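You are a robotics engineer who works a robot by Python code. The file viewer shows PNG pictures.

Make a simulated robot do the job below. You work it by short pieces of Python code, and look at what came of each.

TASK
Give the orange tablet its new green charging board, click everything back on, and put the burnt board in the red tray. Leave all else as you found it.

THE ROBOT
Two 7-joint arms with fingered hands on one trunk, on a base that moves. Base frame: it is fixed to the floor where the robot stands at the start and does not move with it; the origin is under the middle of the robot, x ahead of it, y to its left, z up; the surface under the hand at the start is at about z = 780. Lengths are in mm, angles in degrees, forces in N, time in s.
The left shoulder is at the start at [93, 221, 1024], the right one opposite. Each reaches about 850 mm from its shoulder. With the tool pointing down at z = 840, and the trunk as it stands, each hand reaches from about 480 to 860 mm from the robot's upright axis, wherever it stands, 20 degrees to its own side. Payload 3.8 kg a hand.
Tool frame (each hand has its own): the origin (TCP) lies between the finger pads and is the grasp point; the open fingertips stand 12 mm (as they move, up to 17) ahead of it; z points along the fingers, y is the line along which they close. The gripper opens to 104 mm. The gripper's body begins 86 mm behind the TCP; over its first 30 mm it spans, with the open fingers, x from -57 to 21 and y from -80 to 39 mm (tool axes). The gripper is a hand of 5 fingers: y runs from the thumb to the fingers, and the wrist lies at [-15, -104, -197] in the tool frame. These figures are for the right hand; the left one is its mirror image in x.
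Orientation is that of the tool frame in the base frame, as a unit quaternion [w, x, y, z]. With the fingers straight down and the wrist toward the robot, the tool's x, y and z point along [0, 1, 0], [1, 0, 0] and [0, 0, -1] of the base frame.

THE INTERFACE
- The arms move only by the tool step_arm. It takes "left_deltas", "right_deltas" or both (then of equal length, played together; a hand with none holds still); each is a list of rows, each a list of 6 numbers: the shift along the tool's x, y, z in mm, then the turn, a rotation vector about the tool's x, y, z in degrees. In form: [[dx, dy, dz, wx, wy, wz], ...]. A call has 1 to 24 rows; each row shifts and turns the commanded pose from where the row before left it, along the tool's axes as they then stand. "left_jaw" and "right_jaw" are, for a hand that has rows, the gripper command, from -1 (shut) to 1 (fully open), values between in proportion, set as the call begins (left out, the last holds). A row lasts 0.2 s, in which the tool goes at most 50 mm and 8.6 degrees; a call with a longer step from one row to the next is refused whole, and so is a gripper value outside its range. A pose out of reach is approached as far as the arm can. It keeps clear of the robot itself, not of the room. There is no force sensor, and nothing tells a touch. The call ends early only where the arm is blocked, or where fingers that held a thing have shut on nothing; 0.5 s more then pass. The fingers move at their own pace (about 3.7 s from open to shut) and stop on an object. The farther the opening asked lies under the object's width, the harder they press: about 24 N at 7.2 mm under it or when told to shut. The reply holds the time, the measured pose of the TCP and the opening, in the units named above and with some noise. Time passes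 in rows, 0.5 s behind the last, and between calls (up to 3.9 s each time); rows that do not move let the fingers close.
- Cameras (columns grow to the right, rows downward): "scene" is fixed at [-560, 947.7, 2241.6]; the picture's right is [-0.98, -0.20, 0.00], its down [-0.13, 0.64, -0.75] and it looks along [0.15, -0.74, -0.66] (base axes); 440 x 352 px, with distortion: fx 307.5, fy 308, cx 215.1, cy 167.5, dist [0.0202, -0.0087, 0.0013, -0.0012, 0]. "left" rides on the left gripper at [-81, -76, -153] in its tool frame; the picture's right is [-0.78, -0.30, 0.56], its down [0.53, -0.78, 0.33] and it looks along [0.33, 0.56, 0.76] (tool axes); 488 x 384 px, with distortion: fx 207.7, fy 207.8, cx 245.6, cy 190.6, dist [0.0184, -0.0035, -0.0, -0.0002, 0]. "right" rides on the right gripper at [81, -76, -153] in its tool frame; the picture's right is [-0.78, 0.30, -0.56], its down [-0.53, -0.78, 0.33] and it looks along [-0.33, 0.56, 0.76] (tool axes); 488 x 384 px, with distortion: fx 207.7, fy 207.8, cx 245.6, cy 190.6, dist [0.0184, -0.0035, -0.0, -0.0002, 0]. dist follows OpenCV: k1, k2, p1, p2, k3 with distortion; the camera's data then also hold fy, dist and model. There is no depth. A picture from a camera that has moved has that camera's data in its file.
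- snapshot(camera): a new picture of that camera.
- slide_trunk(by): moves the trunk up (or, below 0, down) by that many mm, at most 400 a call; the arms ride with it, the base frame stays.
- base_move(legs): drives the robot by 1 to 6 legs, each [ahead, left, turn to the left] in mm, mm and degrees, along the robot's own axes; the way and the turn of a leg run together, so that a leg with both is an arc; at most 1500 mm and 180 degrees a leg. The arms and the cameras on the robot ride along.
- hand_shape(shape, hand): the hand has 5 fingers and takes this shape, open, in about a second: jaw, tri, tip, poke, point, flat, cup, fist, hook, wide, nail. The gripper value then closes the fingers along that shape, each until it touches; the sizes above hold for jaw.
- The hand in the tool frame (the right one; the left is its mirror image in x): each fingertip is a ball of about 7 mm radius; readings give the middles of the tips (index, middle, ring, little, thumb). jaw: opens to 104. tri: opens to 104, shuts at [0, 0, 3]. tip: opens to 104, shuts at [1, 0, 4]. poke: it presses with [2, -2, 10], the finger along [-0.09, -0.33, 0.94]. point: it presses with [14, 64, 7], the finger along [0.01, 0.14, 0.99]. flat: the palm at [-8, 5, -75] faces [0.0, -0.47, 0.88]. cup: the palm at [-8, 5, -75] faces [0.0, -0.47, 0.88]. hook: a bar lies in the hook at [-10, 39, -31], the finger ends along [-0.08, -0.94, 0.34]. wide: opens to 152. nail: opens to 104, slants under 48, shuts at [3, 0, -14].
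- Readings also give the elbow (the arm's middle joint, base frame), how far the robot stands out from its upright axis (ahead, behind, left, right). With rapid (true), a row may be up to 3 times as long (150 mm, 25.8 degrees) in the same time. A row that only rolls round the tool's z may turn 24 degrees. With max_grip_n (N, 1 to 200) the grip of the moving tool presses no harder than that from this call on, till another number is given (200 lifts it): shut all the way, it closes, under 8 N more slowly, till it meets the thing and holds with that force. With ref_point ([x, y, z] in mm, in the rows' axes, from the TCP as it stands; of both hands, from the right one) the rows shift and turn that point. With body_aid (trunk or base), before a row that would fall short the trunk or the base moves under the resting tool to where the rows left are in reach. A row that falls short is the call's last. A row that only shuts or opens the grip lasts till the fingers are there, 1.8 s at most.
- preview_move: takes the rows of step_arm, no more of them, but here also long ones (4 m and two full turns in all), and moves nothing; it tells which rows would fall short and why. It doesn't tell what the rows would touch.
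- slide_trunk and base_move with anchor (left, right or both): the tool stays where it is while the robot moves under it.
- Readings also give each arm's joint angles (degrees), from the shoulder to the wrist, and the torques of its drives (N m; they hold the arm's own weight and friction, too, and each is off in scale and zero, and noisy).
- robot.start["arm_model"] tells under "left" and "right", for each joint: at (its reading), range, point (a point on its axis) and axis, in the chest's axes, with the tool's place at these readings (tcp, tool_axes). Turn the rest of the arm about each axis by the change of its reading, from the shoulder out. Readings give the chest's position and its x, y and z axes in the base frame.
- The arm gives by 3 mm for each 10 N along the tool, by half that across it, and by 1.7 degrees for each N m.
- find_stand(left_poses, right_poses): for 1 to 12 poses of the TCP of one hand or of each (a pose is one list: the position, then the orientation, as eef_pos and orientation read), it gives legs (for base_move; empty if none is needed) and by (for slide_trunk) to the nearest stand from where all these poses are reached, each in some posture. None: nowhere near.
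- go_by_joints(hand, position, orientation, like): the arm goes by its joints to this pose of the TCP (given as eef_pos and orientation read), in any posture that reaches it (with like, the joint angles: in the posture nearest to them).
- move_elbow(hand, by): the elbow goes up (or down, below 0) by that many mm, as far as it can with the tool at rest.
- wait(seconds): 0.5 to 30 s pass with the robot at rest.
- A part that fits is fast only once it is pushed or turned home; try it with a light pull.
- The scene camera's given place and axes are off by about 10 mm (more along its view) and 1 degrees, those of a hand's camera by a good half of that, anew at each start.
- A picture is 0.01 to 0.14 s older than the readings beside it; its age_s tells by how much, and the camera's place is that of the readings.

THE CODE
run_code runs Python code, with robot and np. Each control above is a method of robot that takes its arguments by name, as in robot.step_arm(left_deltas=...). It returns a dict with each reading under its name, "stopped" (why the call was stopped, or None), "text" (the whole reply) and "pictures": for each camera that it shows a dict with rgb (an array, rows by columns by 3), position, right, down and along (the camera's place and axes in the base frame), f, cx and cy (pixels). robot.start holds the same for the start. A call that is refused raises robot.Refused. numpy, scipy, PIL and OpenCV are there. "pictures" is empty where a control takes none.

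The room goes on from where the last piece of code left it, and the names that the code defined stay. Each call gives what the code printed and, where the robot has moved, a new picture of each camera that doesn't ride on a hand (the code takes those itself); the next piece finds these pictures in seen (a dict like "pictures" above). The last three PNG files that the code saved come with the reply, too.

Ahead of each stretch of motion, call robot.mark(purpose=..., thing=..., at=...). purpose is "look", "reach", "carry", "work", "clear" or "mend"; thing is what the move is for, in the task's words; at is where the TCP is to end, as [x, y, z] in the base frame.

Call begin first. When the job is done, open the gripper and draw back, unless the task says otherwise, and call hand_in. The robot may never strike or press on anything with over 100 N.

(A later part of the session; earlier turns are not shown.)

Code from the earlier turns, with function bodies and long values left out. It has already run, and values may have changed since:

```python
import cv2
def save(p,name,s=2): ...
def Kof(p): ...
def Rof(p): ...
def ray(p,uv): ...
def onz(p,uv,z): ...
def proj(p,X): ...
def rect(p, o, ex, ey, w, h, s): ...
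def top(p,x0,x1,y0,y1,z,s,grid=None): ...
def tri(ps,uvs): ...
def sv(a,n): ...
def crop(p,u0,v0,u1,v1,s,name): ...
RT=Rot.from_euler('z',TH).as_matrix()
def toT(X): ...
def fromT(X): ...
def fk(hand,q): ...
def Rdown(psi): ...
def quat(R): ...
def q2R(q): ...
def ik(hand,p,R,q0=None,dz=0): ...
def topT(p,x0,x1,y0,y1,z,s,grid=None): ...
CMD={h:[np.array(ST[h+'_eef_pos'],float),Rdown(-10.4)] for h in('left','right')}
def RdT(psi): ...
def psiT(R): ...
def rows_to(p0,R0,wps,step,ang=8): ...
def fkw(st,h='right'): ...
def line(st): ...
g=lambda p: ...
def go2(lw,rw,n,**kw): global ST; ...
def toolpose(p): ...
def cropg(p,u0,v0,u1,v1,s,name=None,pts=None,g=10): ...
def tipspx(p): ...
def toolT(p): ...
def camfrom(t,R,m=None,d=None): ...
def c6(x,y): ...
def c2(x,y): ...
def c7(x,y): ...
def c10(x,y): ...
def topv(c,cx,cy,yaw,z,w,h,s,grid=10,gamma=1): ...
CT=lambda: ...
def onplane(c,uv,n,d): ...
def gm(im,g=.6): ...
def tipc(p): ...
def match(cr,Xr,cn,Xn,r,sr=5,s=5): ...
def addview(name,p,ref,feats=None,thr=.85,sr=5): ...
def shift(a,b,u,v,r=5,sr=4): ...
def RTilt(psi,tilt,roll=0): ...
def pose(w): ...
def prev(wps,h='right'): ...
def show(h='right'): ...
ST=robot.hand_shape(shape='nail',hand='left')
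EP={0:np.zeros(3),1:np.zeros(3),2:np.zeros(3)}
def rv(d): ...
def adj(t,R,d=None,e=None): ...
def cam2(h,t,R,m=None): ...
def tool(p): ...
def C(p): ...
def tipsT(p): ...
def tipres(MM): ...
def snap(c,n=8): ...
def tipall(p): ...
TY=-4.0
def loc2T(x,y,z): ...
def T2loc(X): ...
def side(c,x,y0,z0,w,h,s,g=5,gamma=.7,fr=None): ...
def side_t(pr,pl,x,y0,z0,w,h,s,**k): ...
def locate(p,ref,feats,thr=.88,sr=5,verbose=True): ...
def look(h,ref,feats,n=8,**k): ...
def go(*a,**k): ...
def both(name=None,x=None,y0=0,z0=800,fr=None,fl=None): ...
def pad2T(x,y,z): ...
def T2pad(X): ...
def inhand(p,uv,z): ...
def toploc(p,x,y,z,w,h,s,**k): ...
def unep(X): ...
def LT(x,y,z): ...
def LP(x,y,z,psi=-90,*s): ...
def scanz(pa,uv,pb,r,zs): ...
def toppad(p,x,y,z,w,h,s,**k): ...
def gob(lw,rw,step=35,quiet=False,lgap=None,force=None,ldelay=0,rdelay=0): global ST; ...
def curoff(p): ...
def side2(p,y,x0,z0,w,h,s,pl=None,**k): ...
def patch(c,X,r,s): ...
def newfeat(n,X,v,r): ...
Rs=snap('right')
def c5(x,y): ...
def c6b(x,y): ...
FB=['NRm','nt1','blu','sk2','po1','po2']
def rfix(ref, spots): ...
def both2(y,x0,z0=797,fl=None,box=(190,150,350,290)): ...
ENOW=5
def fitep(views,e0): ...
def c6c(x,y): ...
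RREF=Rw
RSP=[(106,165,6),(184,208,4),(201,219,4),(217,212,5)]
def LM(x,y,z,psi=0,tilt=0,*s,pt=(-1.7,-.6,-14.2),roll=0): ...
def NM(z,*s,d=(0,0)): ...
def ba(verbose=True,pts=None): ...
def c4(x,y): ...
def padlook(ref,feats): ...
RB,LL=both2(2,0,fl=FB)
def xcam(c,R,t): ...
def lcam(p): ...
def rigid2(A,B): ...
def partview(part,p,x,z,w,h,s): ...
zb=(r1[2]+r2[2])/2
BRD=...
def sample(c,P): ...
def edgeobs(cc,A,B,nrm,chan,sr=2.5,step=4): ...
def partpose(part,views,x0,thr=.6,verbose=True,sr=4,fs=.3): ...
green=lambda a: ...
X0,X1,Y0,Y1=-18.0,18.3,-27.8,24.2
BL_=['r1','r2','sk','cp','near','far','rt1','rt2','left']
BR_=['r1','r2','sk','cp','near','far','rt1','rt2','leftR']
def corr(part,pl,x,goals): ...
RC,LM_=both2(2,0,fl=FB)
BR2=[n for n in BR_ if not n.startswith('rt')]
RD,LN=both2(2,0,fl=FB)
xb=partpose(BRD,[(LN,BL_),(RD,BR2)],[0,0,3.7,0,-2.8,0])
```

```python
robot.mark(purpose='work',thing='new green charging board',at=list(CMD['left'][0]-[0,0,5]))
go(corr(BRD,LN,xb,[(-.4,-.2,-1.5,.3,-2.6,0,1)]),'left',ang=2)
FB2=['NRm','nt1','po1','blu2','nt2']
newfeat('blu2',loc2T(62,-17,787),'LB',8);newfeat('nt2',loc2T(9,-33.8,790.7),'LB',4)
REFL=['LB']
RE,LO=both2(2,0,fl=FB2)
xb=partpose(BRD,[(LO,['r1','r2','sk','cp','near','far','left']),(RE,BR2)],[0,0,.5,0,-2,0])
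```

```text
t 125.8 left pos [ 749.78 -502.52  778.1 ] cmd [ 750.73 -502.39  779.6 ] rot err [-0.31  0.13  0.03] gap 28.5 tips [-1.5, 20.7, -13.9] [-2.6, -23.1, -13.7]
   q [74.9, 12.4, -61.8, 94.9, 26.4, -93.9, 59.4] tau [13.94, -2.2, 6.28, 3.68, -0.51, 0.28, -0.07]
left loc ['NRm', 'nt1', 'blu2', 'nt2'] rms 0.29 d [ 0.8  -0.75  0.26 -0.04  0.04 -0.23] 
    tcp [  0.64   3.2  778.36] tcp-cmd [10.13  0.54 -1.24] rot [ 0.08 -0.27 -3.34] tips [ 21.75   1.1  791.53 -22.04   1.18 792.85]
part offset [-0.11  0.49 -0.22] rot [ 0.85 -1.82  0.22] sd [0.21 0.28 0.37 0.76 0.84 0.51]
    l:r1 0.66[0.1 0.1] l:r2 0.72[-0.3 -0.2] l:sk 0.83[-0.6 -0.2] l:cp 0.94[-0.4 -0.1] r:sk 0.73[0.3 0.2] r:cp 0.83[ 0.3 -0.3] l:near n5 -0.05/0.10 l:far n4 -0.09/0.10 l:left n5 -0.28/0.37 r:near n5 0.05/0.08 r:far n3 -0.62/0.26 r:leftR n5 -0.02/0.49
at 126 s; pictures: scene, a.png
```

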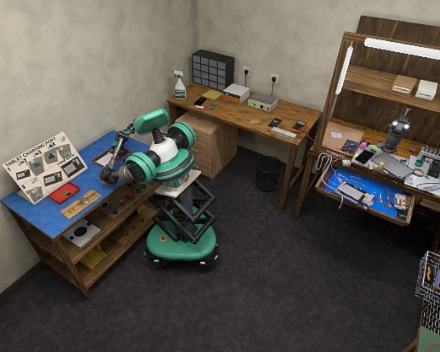

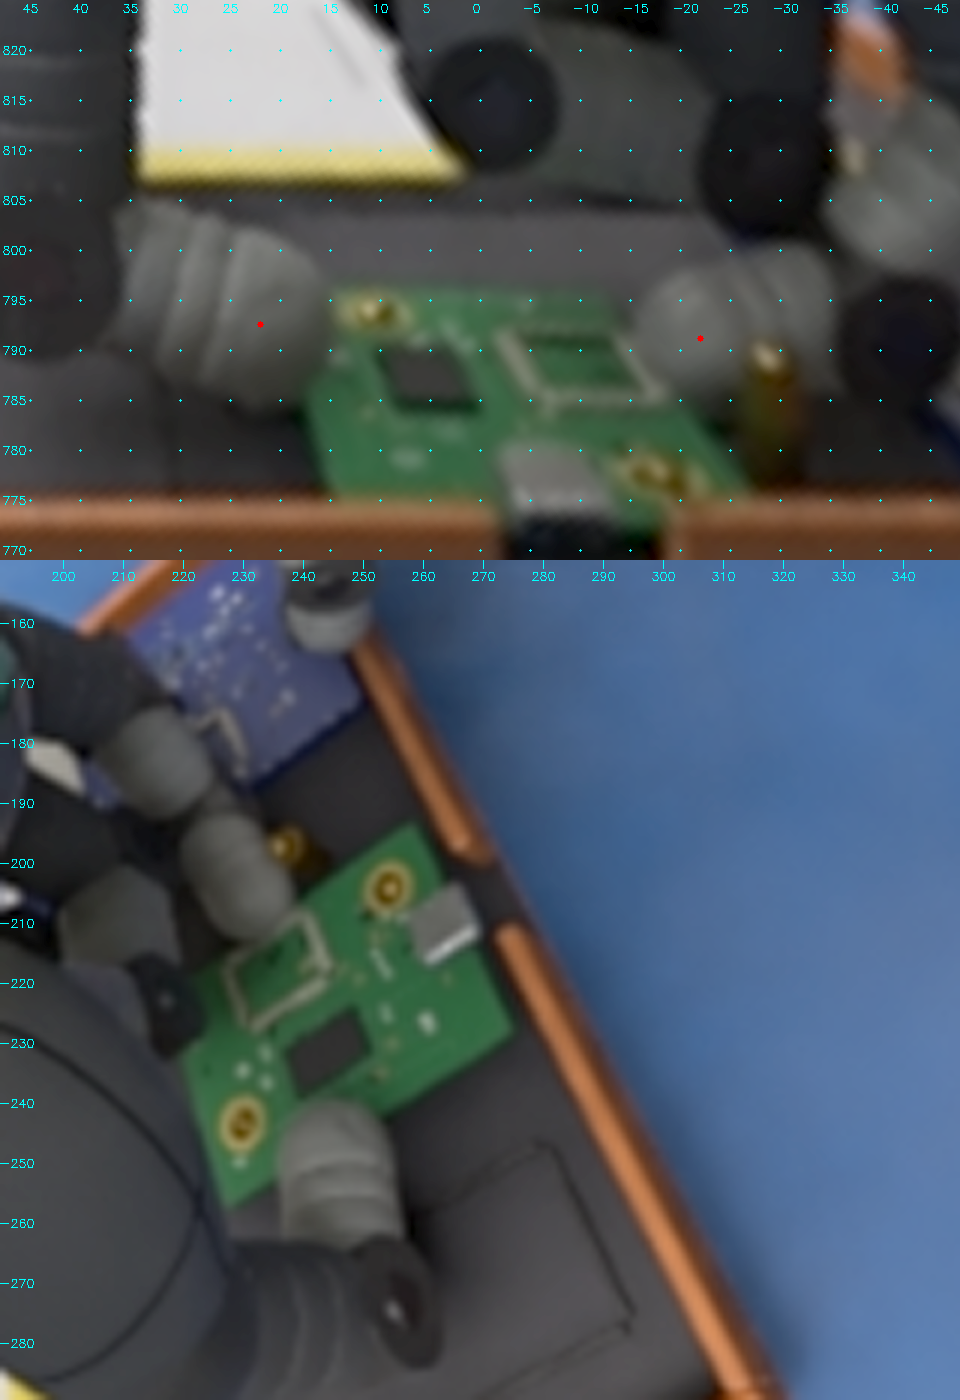

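```python
def dz(d,step=1.2,**k): go([(toT(CMD['left'][0])+[0,0,d],RT.T@CMD['left'][1])],'left',step=step,**k)
def fshift(a,b,u,v,r=5):
    A=cv2.cvtColor(a['rgbf'],cv2.COLOR_RGB2GRAY);B=cv2.cvtColor(b['rgbf'],cv2.COLOR_RGB2GRAY)
    s=shift(a,b,u,v,r);w=np.float32([[1,0,u-r+s[0]],[0,1,v-r+s[1]]])
    try: q,w=cv2.findTransformECC(A[v-r:v+r+1,u-r:u+r+1].copy(),B,w,cv2.MOTION_TRANSLATION,(3,50,1e-5),None,1)
    except Exception: return np.array([np.nan]*3)
    return np.array([w[0,2]-u+r,w[1,2]-v+r,q])
def px(p,X): return tuple(int(round(a)) for a in proj(lcam(p),X)[0])
def moved(a,b,pts,r=5): print('moved px',' '.join(str(fshift(a,b,*px(a,X),r)) for X in pts))
BP=[[-7.8,17.6,787.3],[9.6,2,788.3],[11.4,-19.6,787.3],[2,-25,790],[-5,-35,790],[25.3,-7.8,791]]
dz(-4.5)
RF,LP_=both2(2,0,fl=FB2);moved(RE,RF,BP)
xb=partpose(BRD,[(LP_,['r1','r2','sk','cp','near','far','left']),(RF,BR2)],[0,0,0,0,-1,0])
sv(np.vstack([side2(p_,-5,0,787,80,30,12) for p_ in(Rs,RE,RF)]),'b.png')
```

```text
t 126.7 left pos [ 749.73 -503.19  777.6 ] cmd [ 750.73 -502.39  775.1 ] rot err [-0.62  0.2  -0.06] gap 29.6 tips [-2.0, 20.9, -15.5] [-2.3, -23.3, -15.1]
   q [74.6, 12.4, -61.9, 94.9, 26.1, -93.6, 59.6] tau [10.15, -1.48, 4.22, 2.32, 0.04, 0.21, -0.09]
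right view shifted [[ 0.38  0.38  1.  ]
 [ 0.38  0.25  0.91]
 [-0.12  0.62  0.92]
 [ 0.38  0.38  0.75]]
left loc ['NRm', 'blu2', 'nt2'] rms 0.18 d [ 1.05 -0.14 -0.06 -0.02  0.04 -0.3 ] 
    tcp [  0.84   3.14 777.54] tcp-cmd [10.33  0.46  2.44] rot [ 0.14 -0.6  -3.31] tips [ 22.12   0.52 792.42 -22.07   1.39 793.3 ]
moved px [-0.34 -0.15  0.95] [0.21 0.52 0.92] [-0.46  0.11  0.86] [-0.01  0.63  0.97] [-0.39  0.57  0.98] [0.31 0.31 0.97]
part offset [ 0.04  0.27 -0.43] rot [ 1.18 -2.48  0.04] sd [0.2  0.28 0.29 0.52 0.86 0.53]
    l:r1 0.71[0.1 0.3] l:r2 0.80[-0.3 -0.2] l:sk 0.85[-0.4 -0.3] l:cp 0.94[-0.5 -0. ] r:r2 0.65[0.2 0. ] r:sk 0.67[0.5 0.2] r:cp 0.84[ 0.5 -0.3] l:near n5 0.03/0.07 l:far n4 -0.22/0.11 l:left n5 -0.38/0.41 r:near n4 -0.05/0.08 r:far n3 -0.44/0.16 r:leftR n5 0.02/0.43
at 127 s; pictures: scene, a.png, b.png
```

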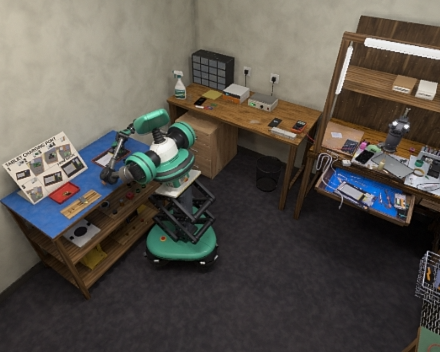

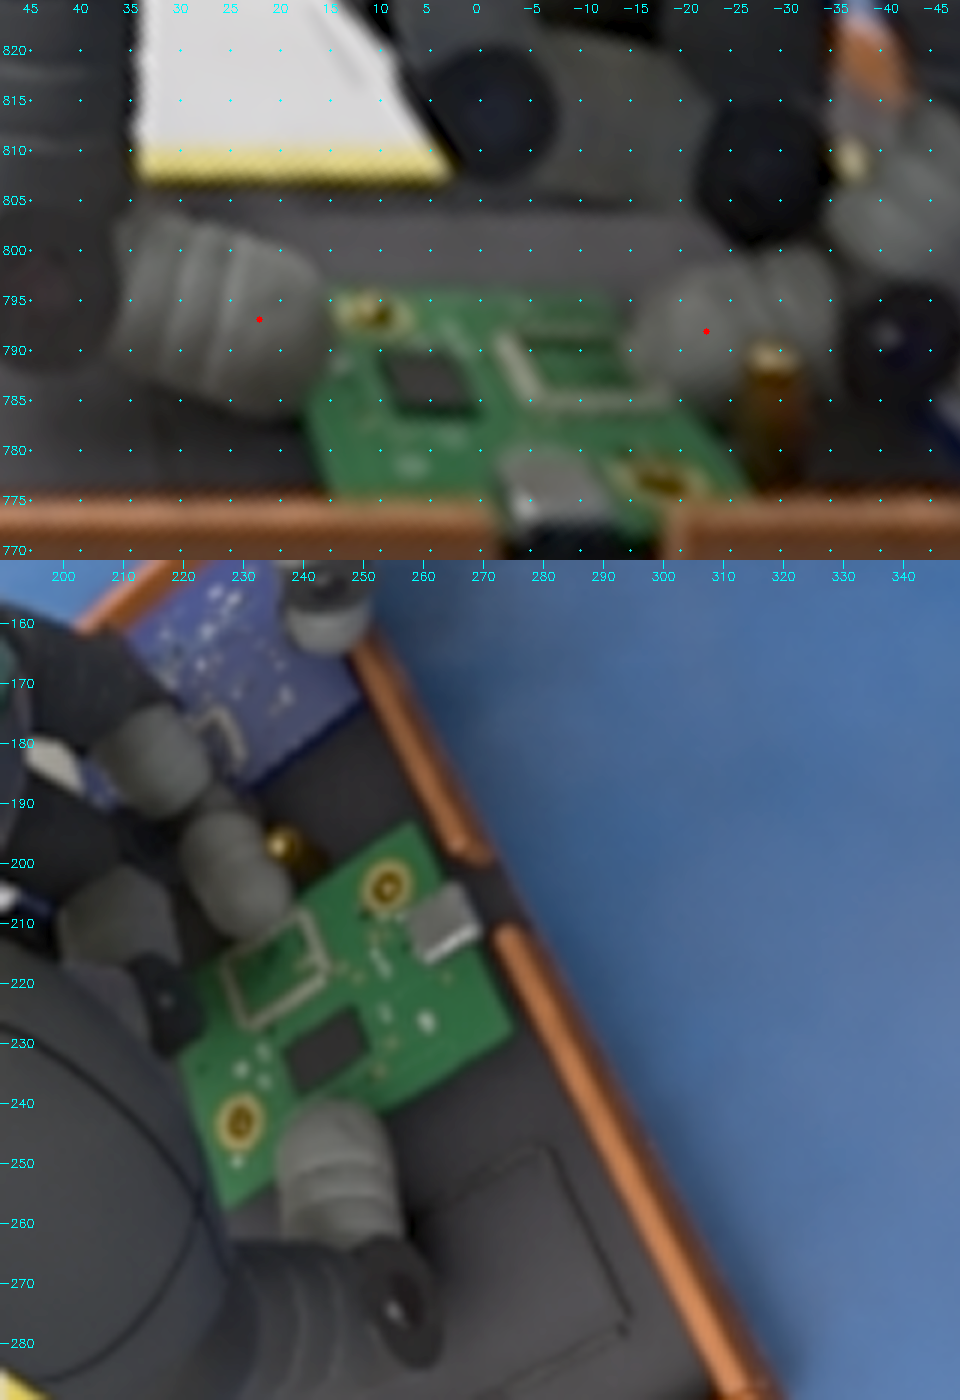

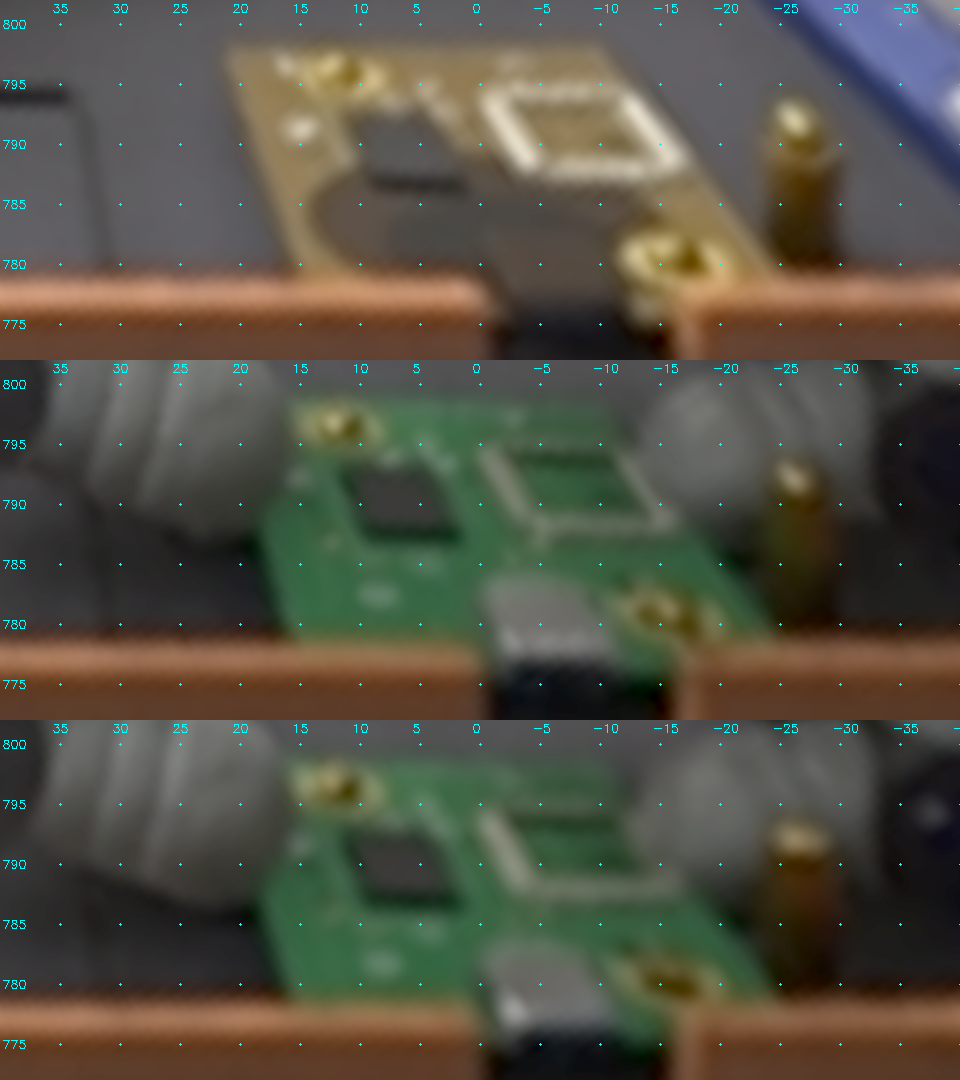

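```python
dz(-3.5)
RG=rfix(RREF,RSP);moved(RE,RG,BP)
dz(11.2,step=2.3)
RH_,LQ=both2(2,0,fl=FB2);moved(RE,RH_,BP)
sv(np.vstack([side2(p_,-5,0,787,80,30,12) for p_ in(RE,RG,RH_)]),'b.png')
```

```text
t 127.5 left pos [ 749.73 -503.19  777.2 ] cmd [ 750.73 -502.39  771.6 ] rot err [-0.72  0.14  0.03] gap 30.4 tips [-2.0, 20.9, -15.5] [-2.3, -23.3, -15.1]
   q [74.5, 12.5, -61.9, 95.0, 26.0, -93.3, 59.6] tau [8.9, -0.52, 3.32, 0.78, 0.18, 0.12, -0.18]
right view shifted [[ 0.75  0.5   1.  ]
 [ 0.5   0.25  0.92]
 [-1.38  2.88  0.92]
 [ 0.5   0.38  0.75]]
moved px [-0.35 -0.24  0.95] [0.43 0.64 0.91] [-0.4   0.16  0.84] [0.19 0.74 0.97] [-0.44  0.53  0.97] [0.19 0.2  0.97]
t 128.8 left pos [ 750.13 -503.89  781.1 ] cmd [ 750.73 -502.39  782.8 ] rot err [-0.37  0.23  0.19] gap 29.1 tips [-1.6, 20.1, -14.1] [-2.3, -23.3, -15.1]
   q [74.9, 12.1, -61.5, 95.0, 26.4, -94.3, 59.3] tau [14.95, -2.97, 7.15, 3.99, -0.57, 0.36, -0.09]
left loc ['NRm', 'nt1', 'blu2', 'nt2'] rms 0.39 d [ 0.13 -0.23 -0.07 -0.03  0.12 -0.11] 
    tcp [  0.32   2.34 781.03] tcp-cmd [ 9.76 -0.29 -1.77] rot [ 0.18 -0.26 -3.39] tips [ 20.85   0.11 794.42 -22.49   0.62 796.93]
moved px [ 1.39 -1.99  0.89] [ 1.69 -1.51  0.91] [ 1.6  -2.4   0.81] [ 1.85 -2.49  0.96] [ 2.2  -2.3   0.94] [0.28 0.02 0.92]
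at 129 s; pictures: scene, a.png, b.png
```

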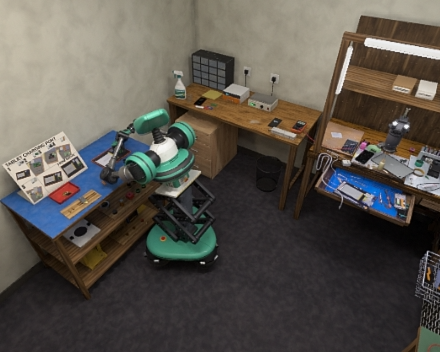

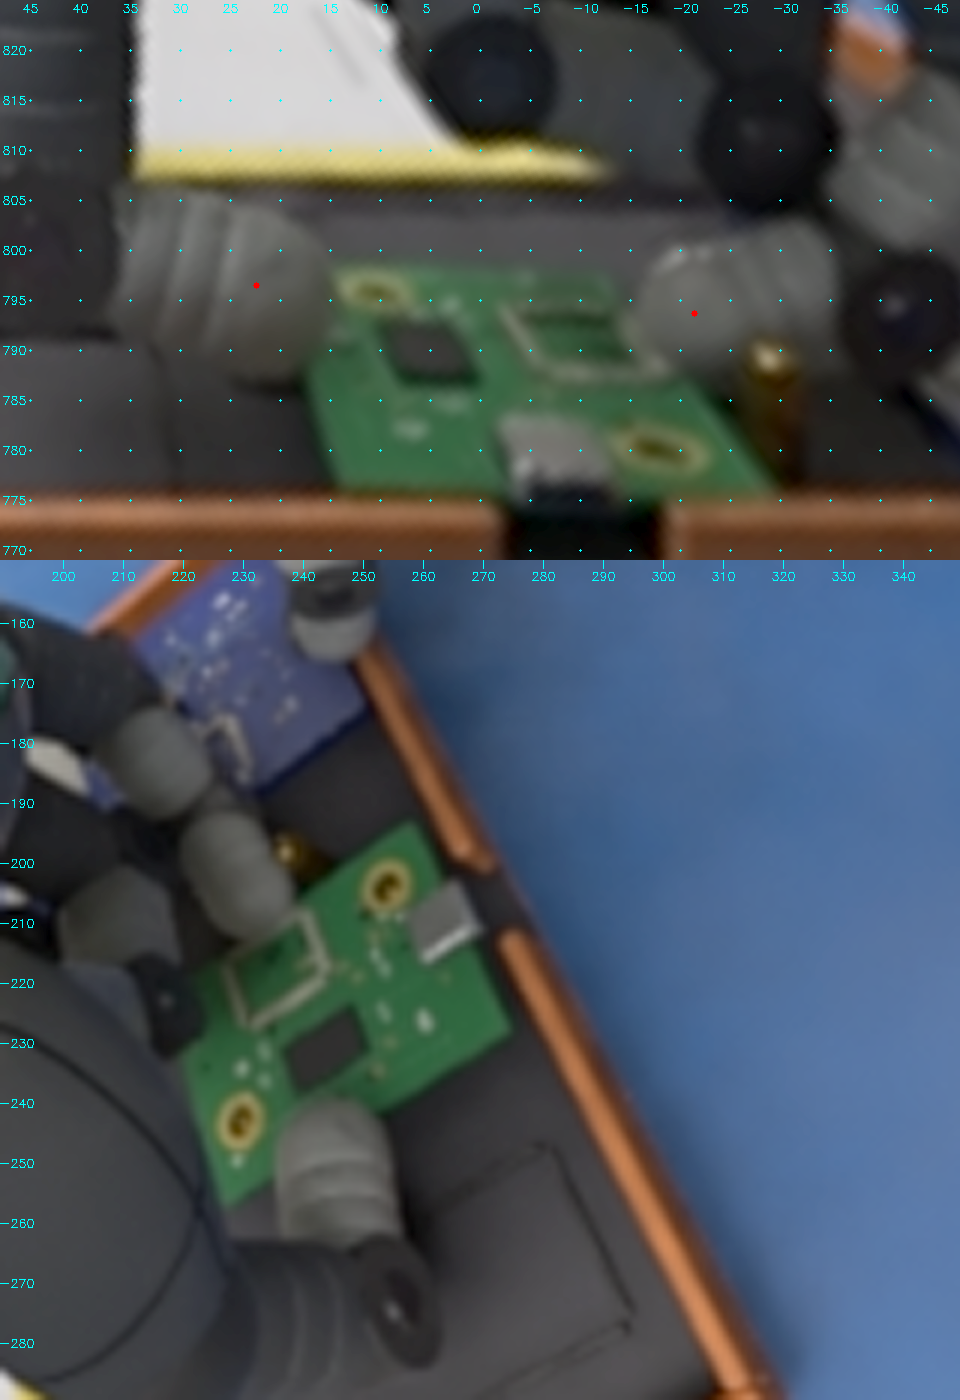

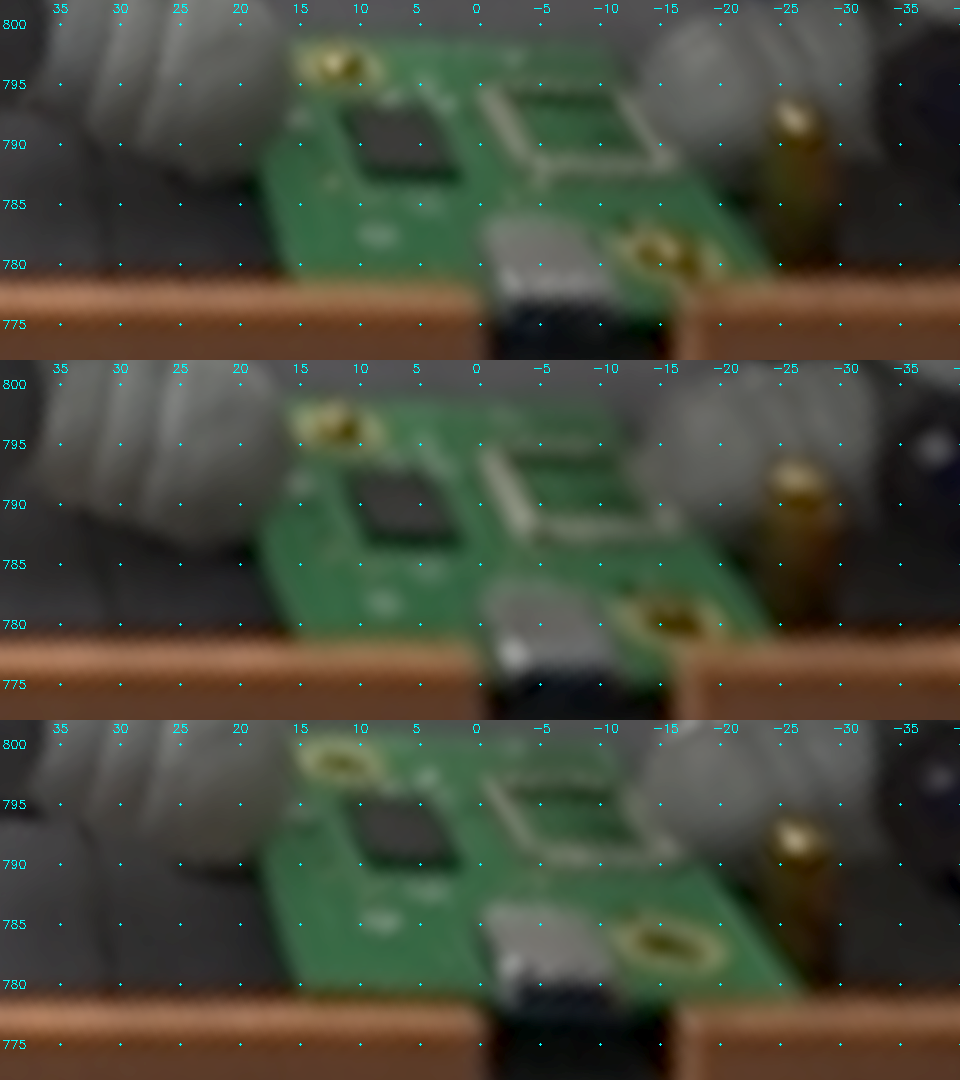

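```python
BL2=['r1','r2','sk','cp','near','far','left']
xb=partpose(BRD,[(LQ,BL2),(RH_,BR2)],[0,0,2.7,0,-1,0])
robot.mark(purpose='work',thing='new green charging board',at=list(CMD['left'][0]-[0,0,5]))
P0=toT(CMD['left'][0]);R0_=RT.T@CMD['left'][1]
g=corr(BRD,LQ,xb,[(xb[0]+.3,xb[1]+.4,xb[2]+8,xb[3],xb[4]-1.5,xb[5],4),(xb[0]+.3,xb[1]+.4,xb[2]+1,xb[3],xb[4]-1.5,xb[5],3.5),(xb[0]+.3,xb[1]+.4,xb[2]-3.5,xb[3],xb[4]-1.5,xb[5],1.1)])
go(g,'left')
RI,LR=both2(2,0,fl=FB2);moved(RE,RI,BP)
xb=partpose(BRD,[(LR,BL2),(RI,BR2)],[0,0,0,0,-1,0])
```

```text
part offset [-0.18 -0.46  2.93] rot [ 0.36 -0.89 -0.22] sd [0.2  0.28 0.31 0.53 0.82 0.49]
    l:r1 0.77[0.1 0.2] l:r2 0.93[-0.3 -0.2] l:sk 0.82[-0.6 -0.3] l:cp 0.94[-0.6 -0.1] r:r2 0.86[0.4 0.1] r:sk 0.70[ 0.3 -0.1] r:cp 0.85[ 0.4 -0.6] l:near n5 -0.08/0.08 l:far n4 -0.12/0.12 l:left n5 -0.25/0.36 r:near n5 0.09/0.09 r:far n4 -0.52/0.07 r:leftR n6 -0.18/0.58
t 130.9 left pos [ 750.31 -501.98  776.9 ] cmd [ 751.27 -502.    779.32] rot err [0.02 0.44 0.09] gap 29.1 tips [-1.4, 22.7, -14.3] [-2.3, -23.3, -15.1]
   q [74.4, 12.5, -62.0, 95.7, 25.1, -93.7, 59.7] tau [13.96, -1.76, 6.96, 3.86, -0.79, 0.32, -0.05]
left loc ['NRm', 'blu2', 'nt2'] rms 0.16 d [ 0.33 -1.13  0.51 -0.04 -0.02 -0.27] 
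    tcp [  0.69   3.37 777.41] tcp-cmd [ 9.65  0.31 -1.91] rot [ 0.4  -0.02 -3.44] tips [ 23.52   1.19 791.4  -22.47   1.61 792.8 ]
moved px [-0.06  0.12  0.99] [0.14 0.3  0.97] [-0.18  0.15  0.96] [-0.15  0.37  0.99] [-0.25  0.27  0.99] [0.   0.12 0.98]
part offset [-0.08  0.31 -0.42] rot [ 1.32 -1.76  0.18] sd [0.22 0.29 0.36 0.71 0.78 0.55]
    l:r1 0.68[0.1 0.2] l:r2 0.74[-0.2 -0.4] l:sk 0.84[-0.6 -0.3] l:cp 0.94[-0.4 -0.1] r:sk 0.72[0.2 0.3] r:cp 0.83[ 0.2 -0.3] l:near n5 -0.08/0.09 l:far n4 -0.05/0.13 l:left n5 -0.26/0.43 r:near n4 0.17/0.18 r:far n3 -0.73/0.17 r:leftR n5 -0.04/0.43
at 131 s; pictures: scene, a.png
```

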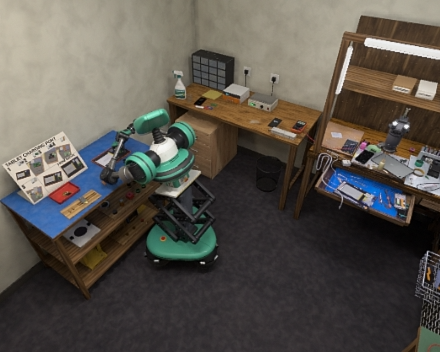

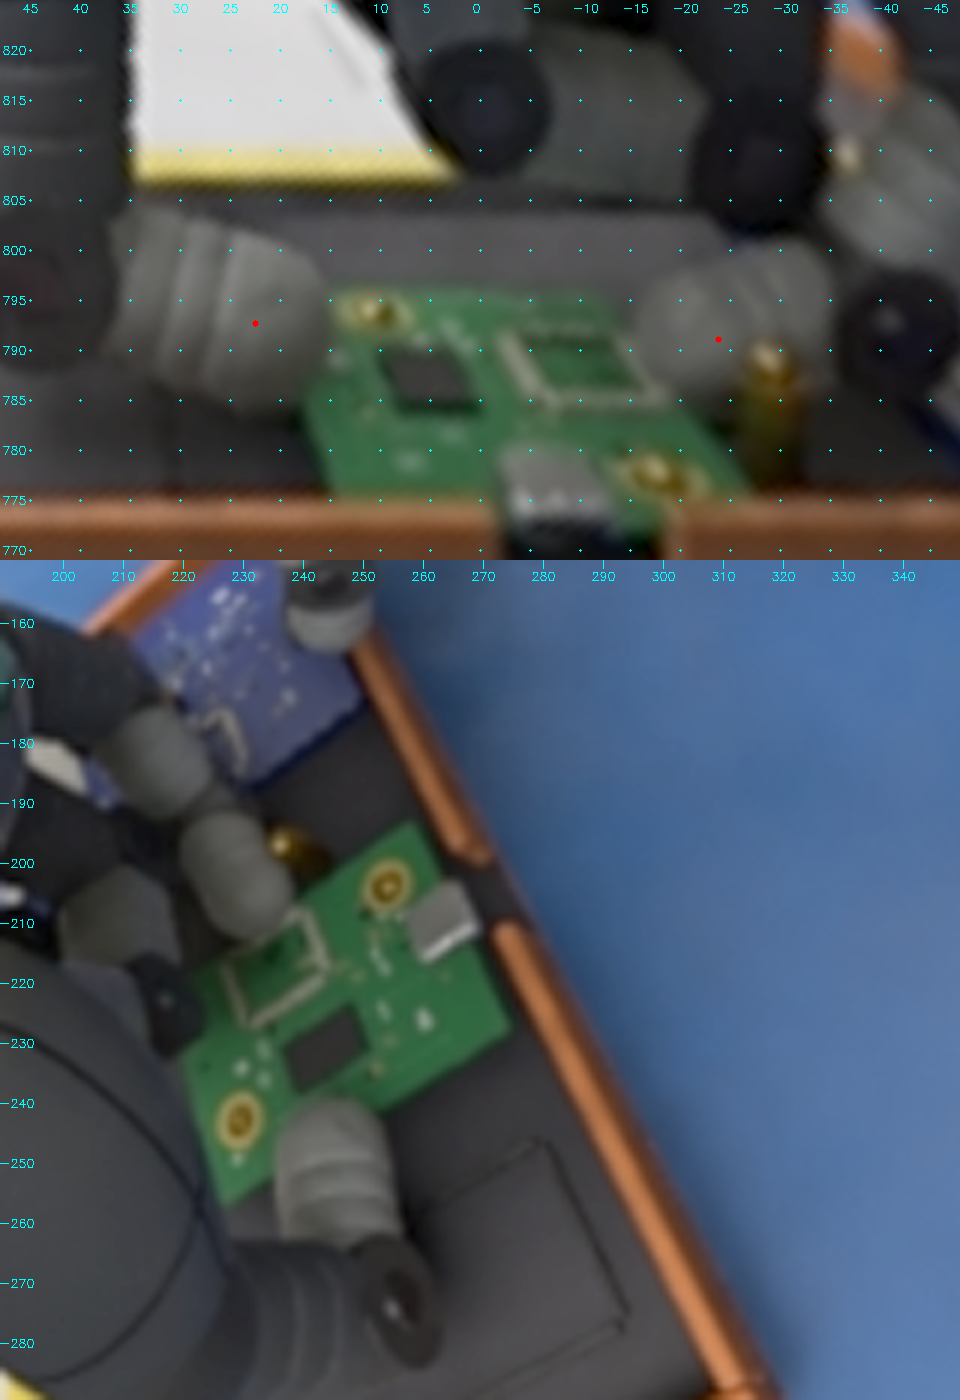

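```python
def status(pr0,pts,fl,tag=''):
    pr=rfix(RREF,RSP);pl=look('left',REFL,fl,thr=.8,verbose=False)
    print(tag,'cmd z %.1f'%CMD['left'][0][2],'tcp',T2loc(tool(pl)[0]),'tau',ST['left_joint torques'][:5],'gap',ST['left_finger_gap'],ST['left_fingertips'][0],ST['left_fingertips'][4]);moved(pr0,pr,pts);return pr,pl
RSP=[(106,165,6),(184,208,4),(140,190,5),(199,218,5)]
dz(-12,step=2,force=16,hold=1,quiet=True)
RJ,LS=status(RI,BP,FB2,'pressed')
dz(12.3,step=3,quiet=True)
RK,LT_=status(RI,BP,FB2,'neutral')
dz(1.2,quiet=True)
RL_,LU=status(RI,BP,FB2,'+1.2')
sv(np.vstack([side2(p_,-5,0,789,96,30,11) for p_ in(RI,RJ,RK,RL_)]),'b.png')
```

```text
right view shifted [[ 1.38  0.75  1.  ]
 [ 0.88  0.38  0.9 ]
 [ 0.    0.    0.98]
 [-0.5   2.38  0.92]]
pressed cmd z 767.3 tcp [  0.27   3.22 776.35] tau [4.93, 0.54, 0.92, -0.18, 0.76] gap 31.5 [-2.6, 22.0, -15.1] [-1.9, -23.0, -16.2]
moved px [ 0.45 -0.45  0.95] [0.81 0.14 0.91] [ 0.81 -0.    0.84] [0.47 0.06 0.97] [0.56 0.13 0.98] [ 0.74 -0.26  0.98]
neutral cmd z 779.6 tcp [  0.82   3.42 778.09] tau [14.38, -1.78, 7.03, 3.06, -0.66] gap 28.9 [-2.2, 22.3, -14.4] [-2.0, -23.8, -15.0]
moved px [ 0.5  -0.09  0.97] [0.79 0.32 0.94] [0.44 0.15 0.92] [1.31 0.48 0.98] [0.92 0.31 0.98] [0.23 0.07 0.97]
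+1.2 cmd z 780.8 tcp [  0.53   3.49 778.28] tau [14.76, -2.43, 7.24, 3.85, -0.68] gap 29.1 [-2.2, 22.3, -14.4] [-2.0, -23.8, -15.0]
moved px [ 0.41 -0.25  0.95] [0.48 0.04 0.98] [0.28 0.01 0.93] [1.29 0.25 0.94] [ 0.71 -0.08  0.98] [0.01 0.01 0.98]
at 134 s; pictures: scene, b.png
```

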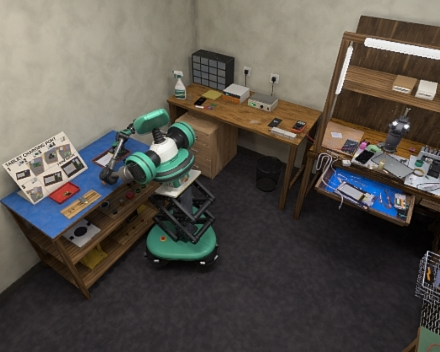

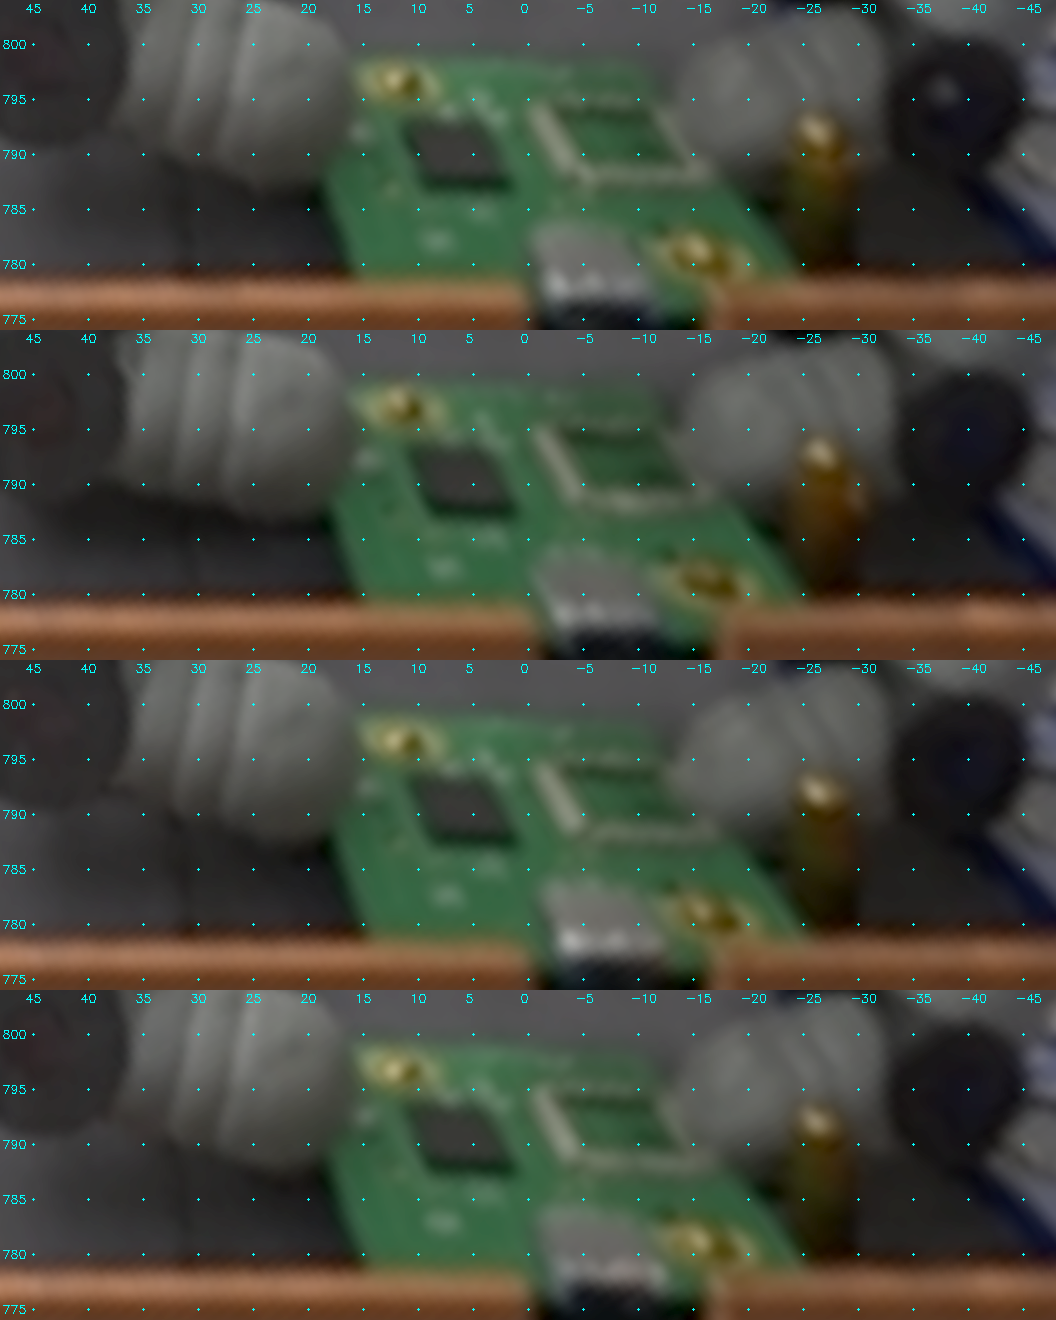

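```python
dz(1.0,quiet=True)
RM,LV=status(RI,BP,FB2,'+2.2')
sv(np.vstack([side2(p_,-5,0,789,96,30,11) for p_ in(RI,RM)]),'b.png')
```

```text
+2.2 cmd z 781.8 tcp [  0.89   3.77 779.3 ] tau [15.2, -2.32, 7.32, 3.75, -0.85] gap 29.1 [-2.2, 22.3, -14.4] [-2.0, -23.8, -15.0]
moved px [ 1.06 -0.6   0.91] [ 1.53 -0.64  0.91] [ 1.32 -1.58  0.79] [ 1.78 -1.43  0.96] [ 1.9  -1.3   0.95] [-0.08 -0.27  0.96]
at 135 s; pictures: scene, b.png
```

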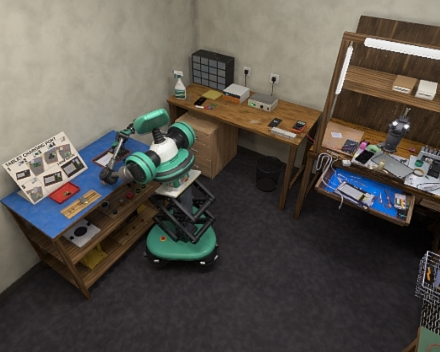

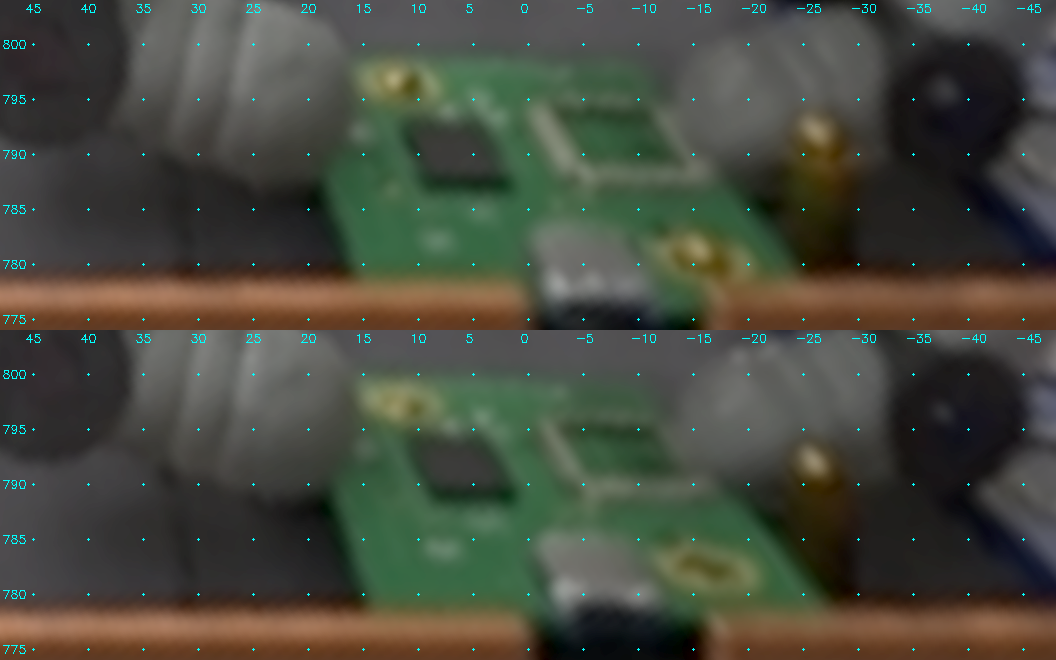

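```python
P0=toT(CMD['left'][0]);R0_=RT.T@CMD['left'][1]
go([(P0+[0,0,8],R0_,4),(P0+[0,0,2],R0_,3),(P0+[0,0,-2.2],R0_,1.1)],'left',quiet=True)
RN,LW=status(RI,BP,FB2,'seated')
go([(P0+[0,0,-2.2],R0_)],'left',gap=38)
RO,LX=status(RI,BP,FB2,'open')
sv(np.vstack([side2(p_,-5,0,789,96,30,11) for p_ in(RI,RN,RO)]),'b.png');print(T2loc(tipsT(LX)))
```

```text
seated cmd z 779.6 tcp [  0.35   3.5  777.83] tau [13.48, -1.78, 6.35, 3.86, -0.66] gap 28.8 [-2.2, 22.3, -14.4] [-2.0, -23.8, -15.0]
moved px [ 0.12 -0.18  0.99] [-0.14 -0.14  0.97] [ 0.06 -0.08  0.96] [ 0.14 -0.11  0.98] [ 0.04 -0.12  0.99] [-0.09 -0.28  0.98]
t 137.6 left pos [ 750.77 -501.79  776.9 ] cmd [ 751.27 -502.    779.62] rot err [-0.01  0.28  0.19] gap 37.9 tips [-1.3, 26.2, -14.1] [-1.1, -27.2, -15.6]
   q [74.6, 13.0, -62.4, 96.1, 25.4, -93.2, 60.2] tau [14.65, -3.09, 7.24, 3.89, -0.67, 0.4, -0.09]
open cmd z 779.6 tcp [  0.27   3.7  777.05] tau [14.65, -3.09, 7.24, 3.89, -0.67] gap 37.9 [-1.3, 26.2, -14.1] [-1.1, -27.2, -15.6]
moved px [-0.39 -0.02  0.84] [-0.41 -0.29  0.94] [0.1  0.01 0.93] [-0.19  0.41  0.97] [-0.45  0.31  0.98] [0.02 0.06 0.97]
[[ 26.59   1.53 790.82]
 [-26.76   3.32 792.98]]
at 138 s; pictures: scene, b.png
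```

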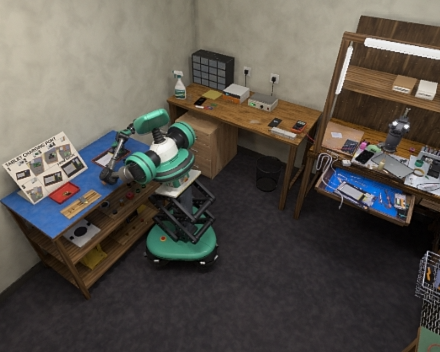

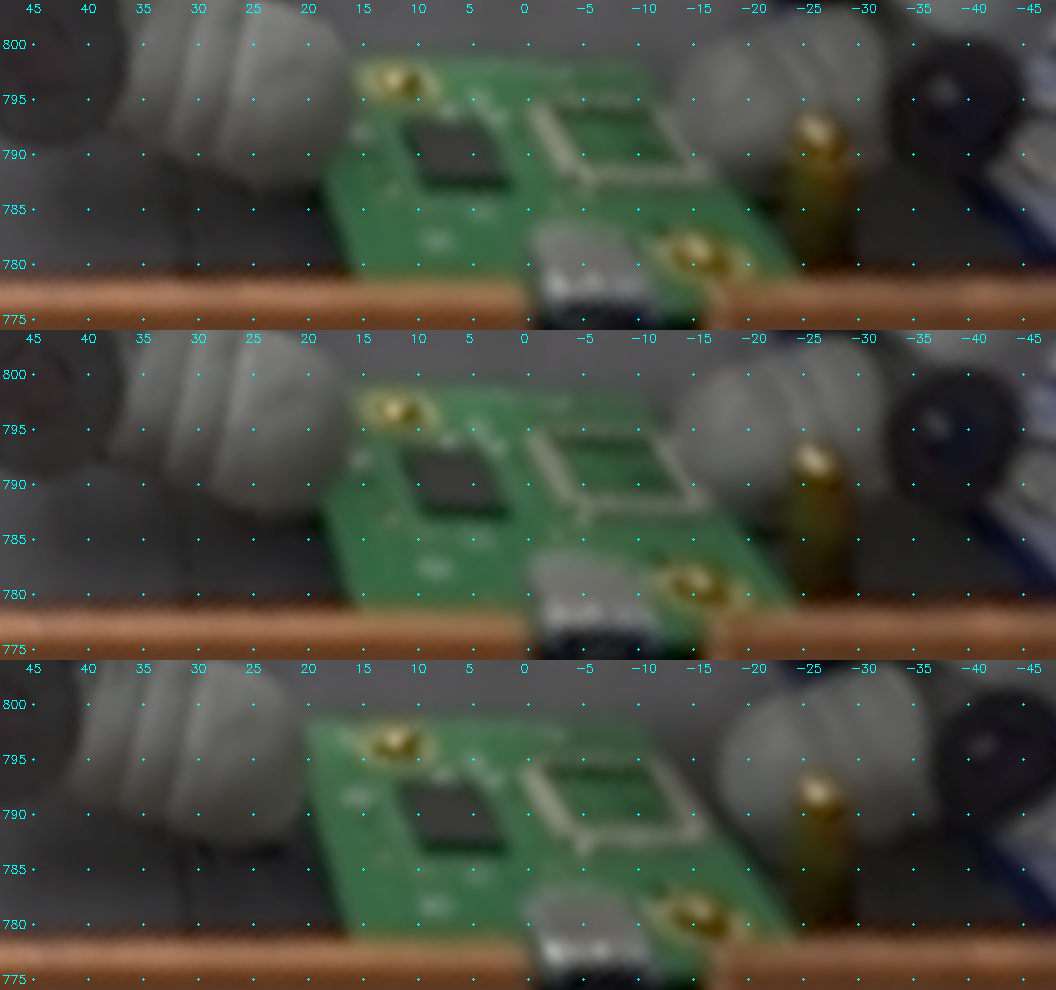

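```python
OFF=np.array([-.6,-.5,-2.1]);print(curoff(LX))
CP_=(-3.6,0,-14.6)
go([LM(0,2.2,803,0,1,6)],'left',quiet=True)
go([LM(.8,1.8,802,0,3,6,pt=CP_)],'left',gap=2,hold=6,quiet=True)
go([LM(.8,1.8,795.5,0,3,2.2,pt=CP_)],'left',quiet=True)
RP,LY=status(RO,BP,FB2,'touch');print(T2loc(tipsT(LY)))
sv(np.vstack([side2(RP,2,0,795,96,44,11,LY),cv2.resize(cropg(LY,190,160,340,280,6),(1056,845))]),'b.png')
```

```text
[-1.05 -0.76 -2.57]
touch cmd z 783.0 tcp [  2.44   5.49 781.47] tau [12.92, -2.54, 6.03, 3.28, -0.62] gap 0.0 [-3.5, 2.9, -14.6] [-1.9, -7.3, -15.1]
moved px [ 2.83 -6.04  0.43] [3.3  4.97 0.44] [-0.02 -0.01  0.76] [0.32 0.44 0.95] [0.46 0.49 0.98] [-0.29  1.24  0.56]
[[  4.51   1.96 796.21]
 [ -5.69   3.61 796.15]]
at 141 s; pictures: scene, b.png
```

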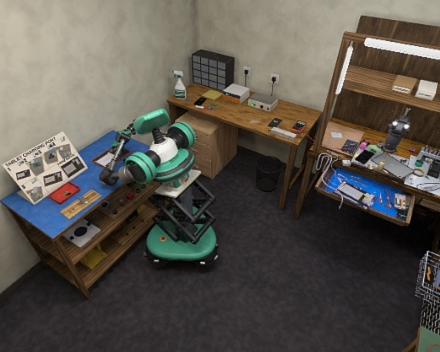

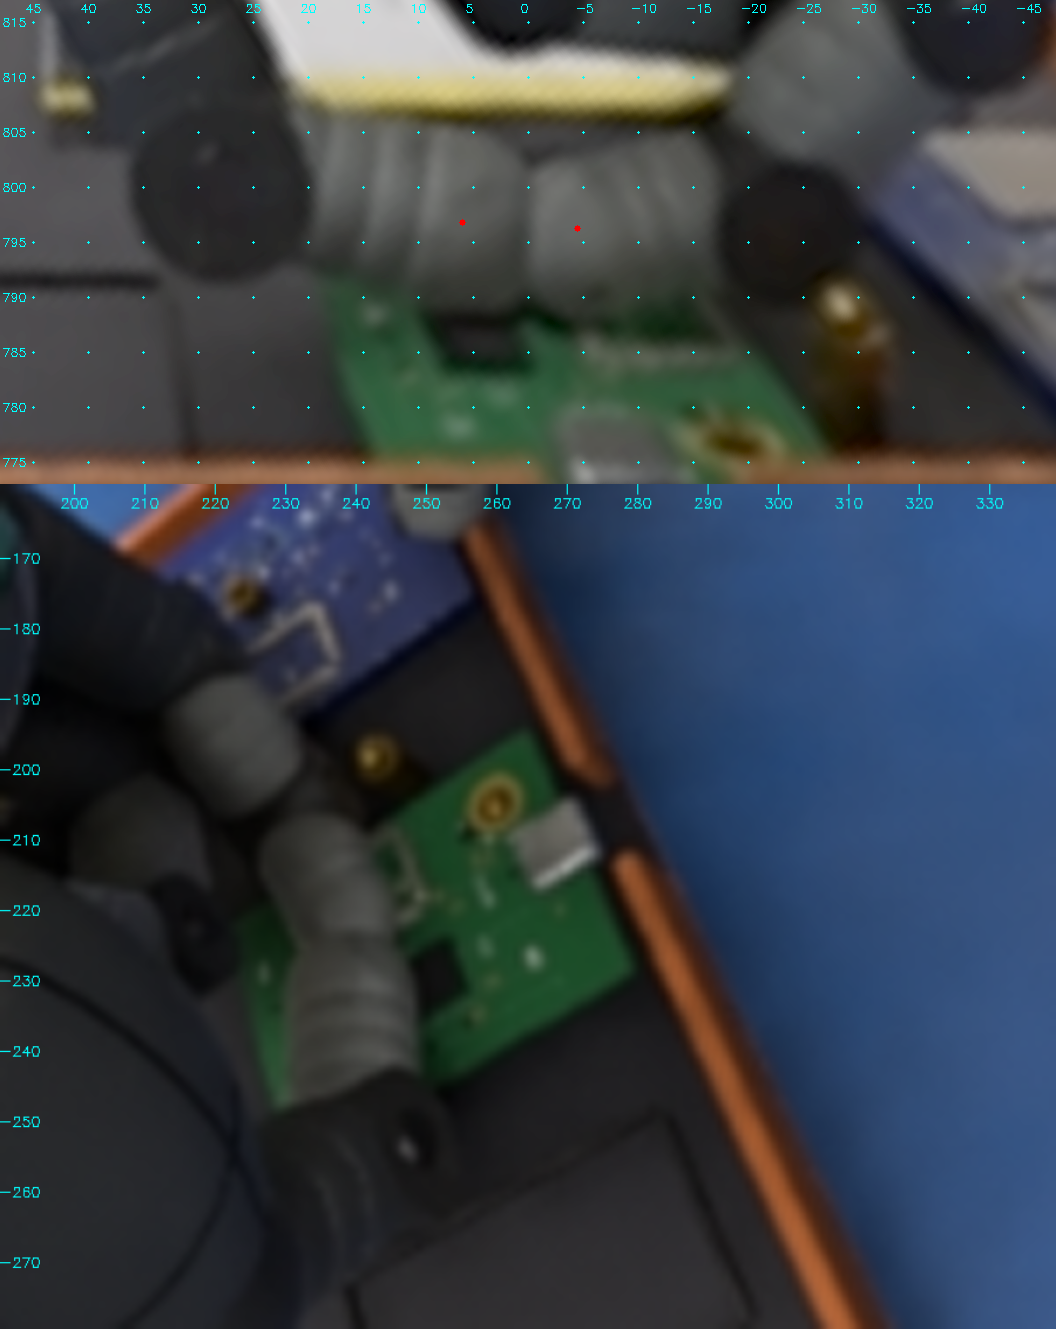

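```python
BP2=[BP[2],BP[3],BP[4],BP[5]]
dz(-11,step=2,hold=1,quiet=True)
RQ,LZ=status(RO,BP2,FB2,'pressed')
go([LM(.8,1.8,801,0,3,5,pt=CP_)],'left',quiet=True)
go([LM(0,2,801,0,1.5,5)],'left',gap=37,hold=7,quiet=True)
RR,La2=status(RO,BP,FB2,'free')
go([LM(0,2,793.3,0,1.5,2.6)],'left',quiet=True)
RS,Lb2=status(RO,BP,FB2,'down');print(T2loc(tipsT(Lb2)))
sv(np.vstack([side2(p_,-5,0,789,96,30,11) for p_ in(RO,RQ,RR,RS)]),'b.png')
```

```text
right view shifted [[ 0.88  0.75  1.  ]
 [ 0.5   0.5   0.91]
 [-0.38  0.12  0.97]
 [-0.88  2.62  0.91]]
pressed cmd z 772.0 tcp [  2.03   5.02 780.6 ] tau [5.86, -1.0, 1.0, 0.91, 1.23] gap 0.0 [-3.7, 3.3, -14.7] [-2.7, -6.7, -15.6]
moved px [0.72 0.33 0.7 ] [1.37 1.35 0.96] [1.21 1.18 0.97] [0.35 2.96 0.7 ]
free cmd z 788.9 tcp [  0.09   3.34 787.15] tau [14.17, -2.43, 7.14, 3.95, -0.71] gap 37.1 [-1.9, 25.9, -14.3] [-0.3, -26.0, -15.3]
moved px [-0.03  0.32  0.97] [0.33 0.41 0.95] [0.15 0.32 0.95] [-0.27  0.39  0.96] [0.11 0.57 0.97] [-0.29  0.92  0.61]
down cmd z 781.2 tcp [  0.38   3.82 778.12] tau [14.06, -2.18, 6.66, 3.85, -0.76] gap 37.1 [-1.9, 25.9, -14.3] [-0.3, -26.0, -15.3]
moved px [-0.18  0.18  0.98] [-0.14  0.43  0.96] [-0.2   0.23  0.95] [-0.25  0.58  0.98] [-0.24  0.58  0.99] [-0.02 -0.02  0.91]
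[[ 25.81   1.63 793.21]
 [-26.09   3.55 792.6 ]]
at 147 s; pictures: scene, b.png
```

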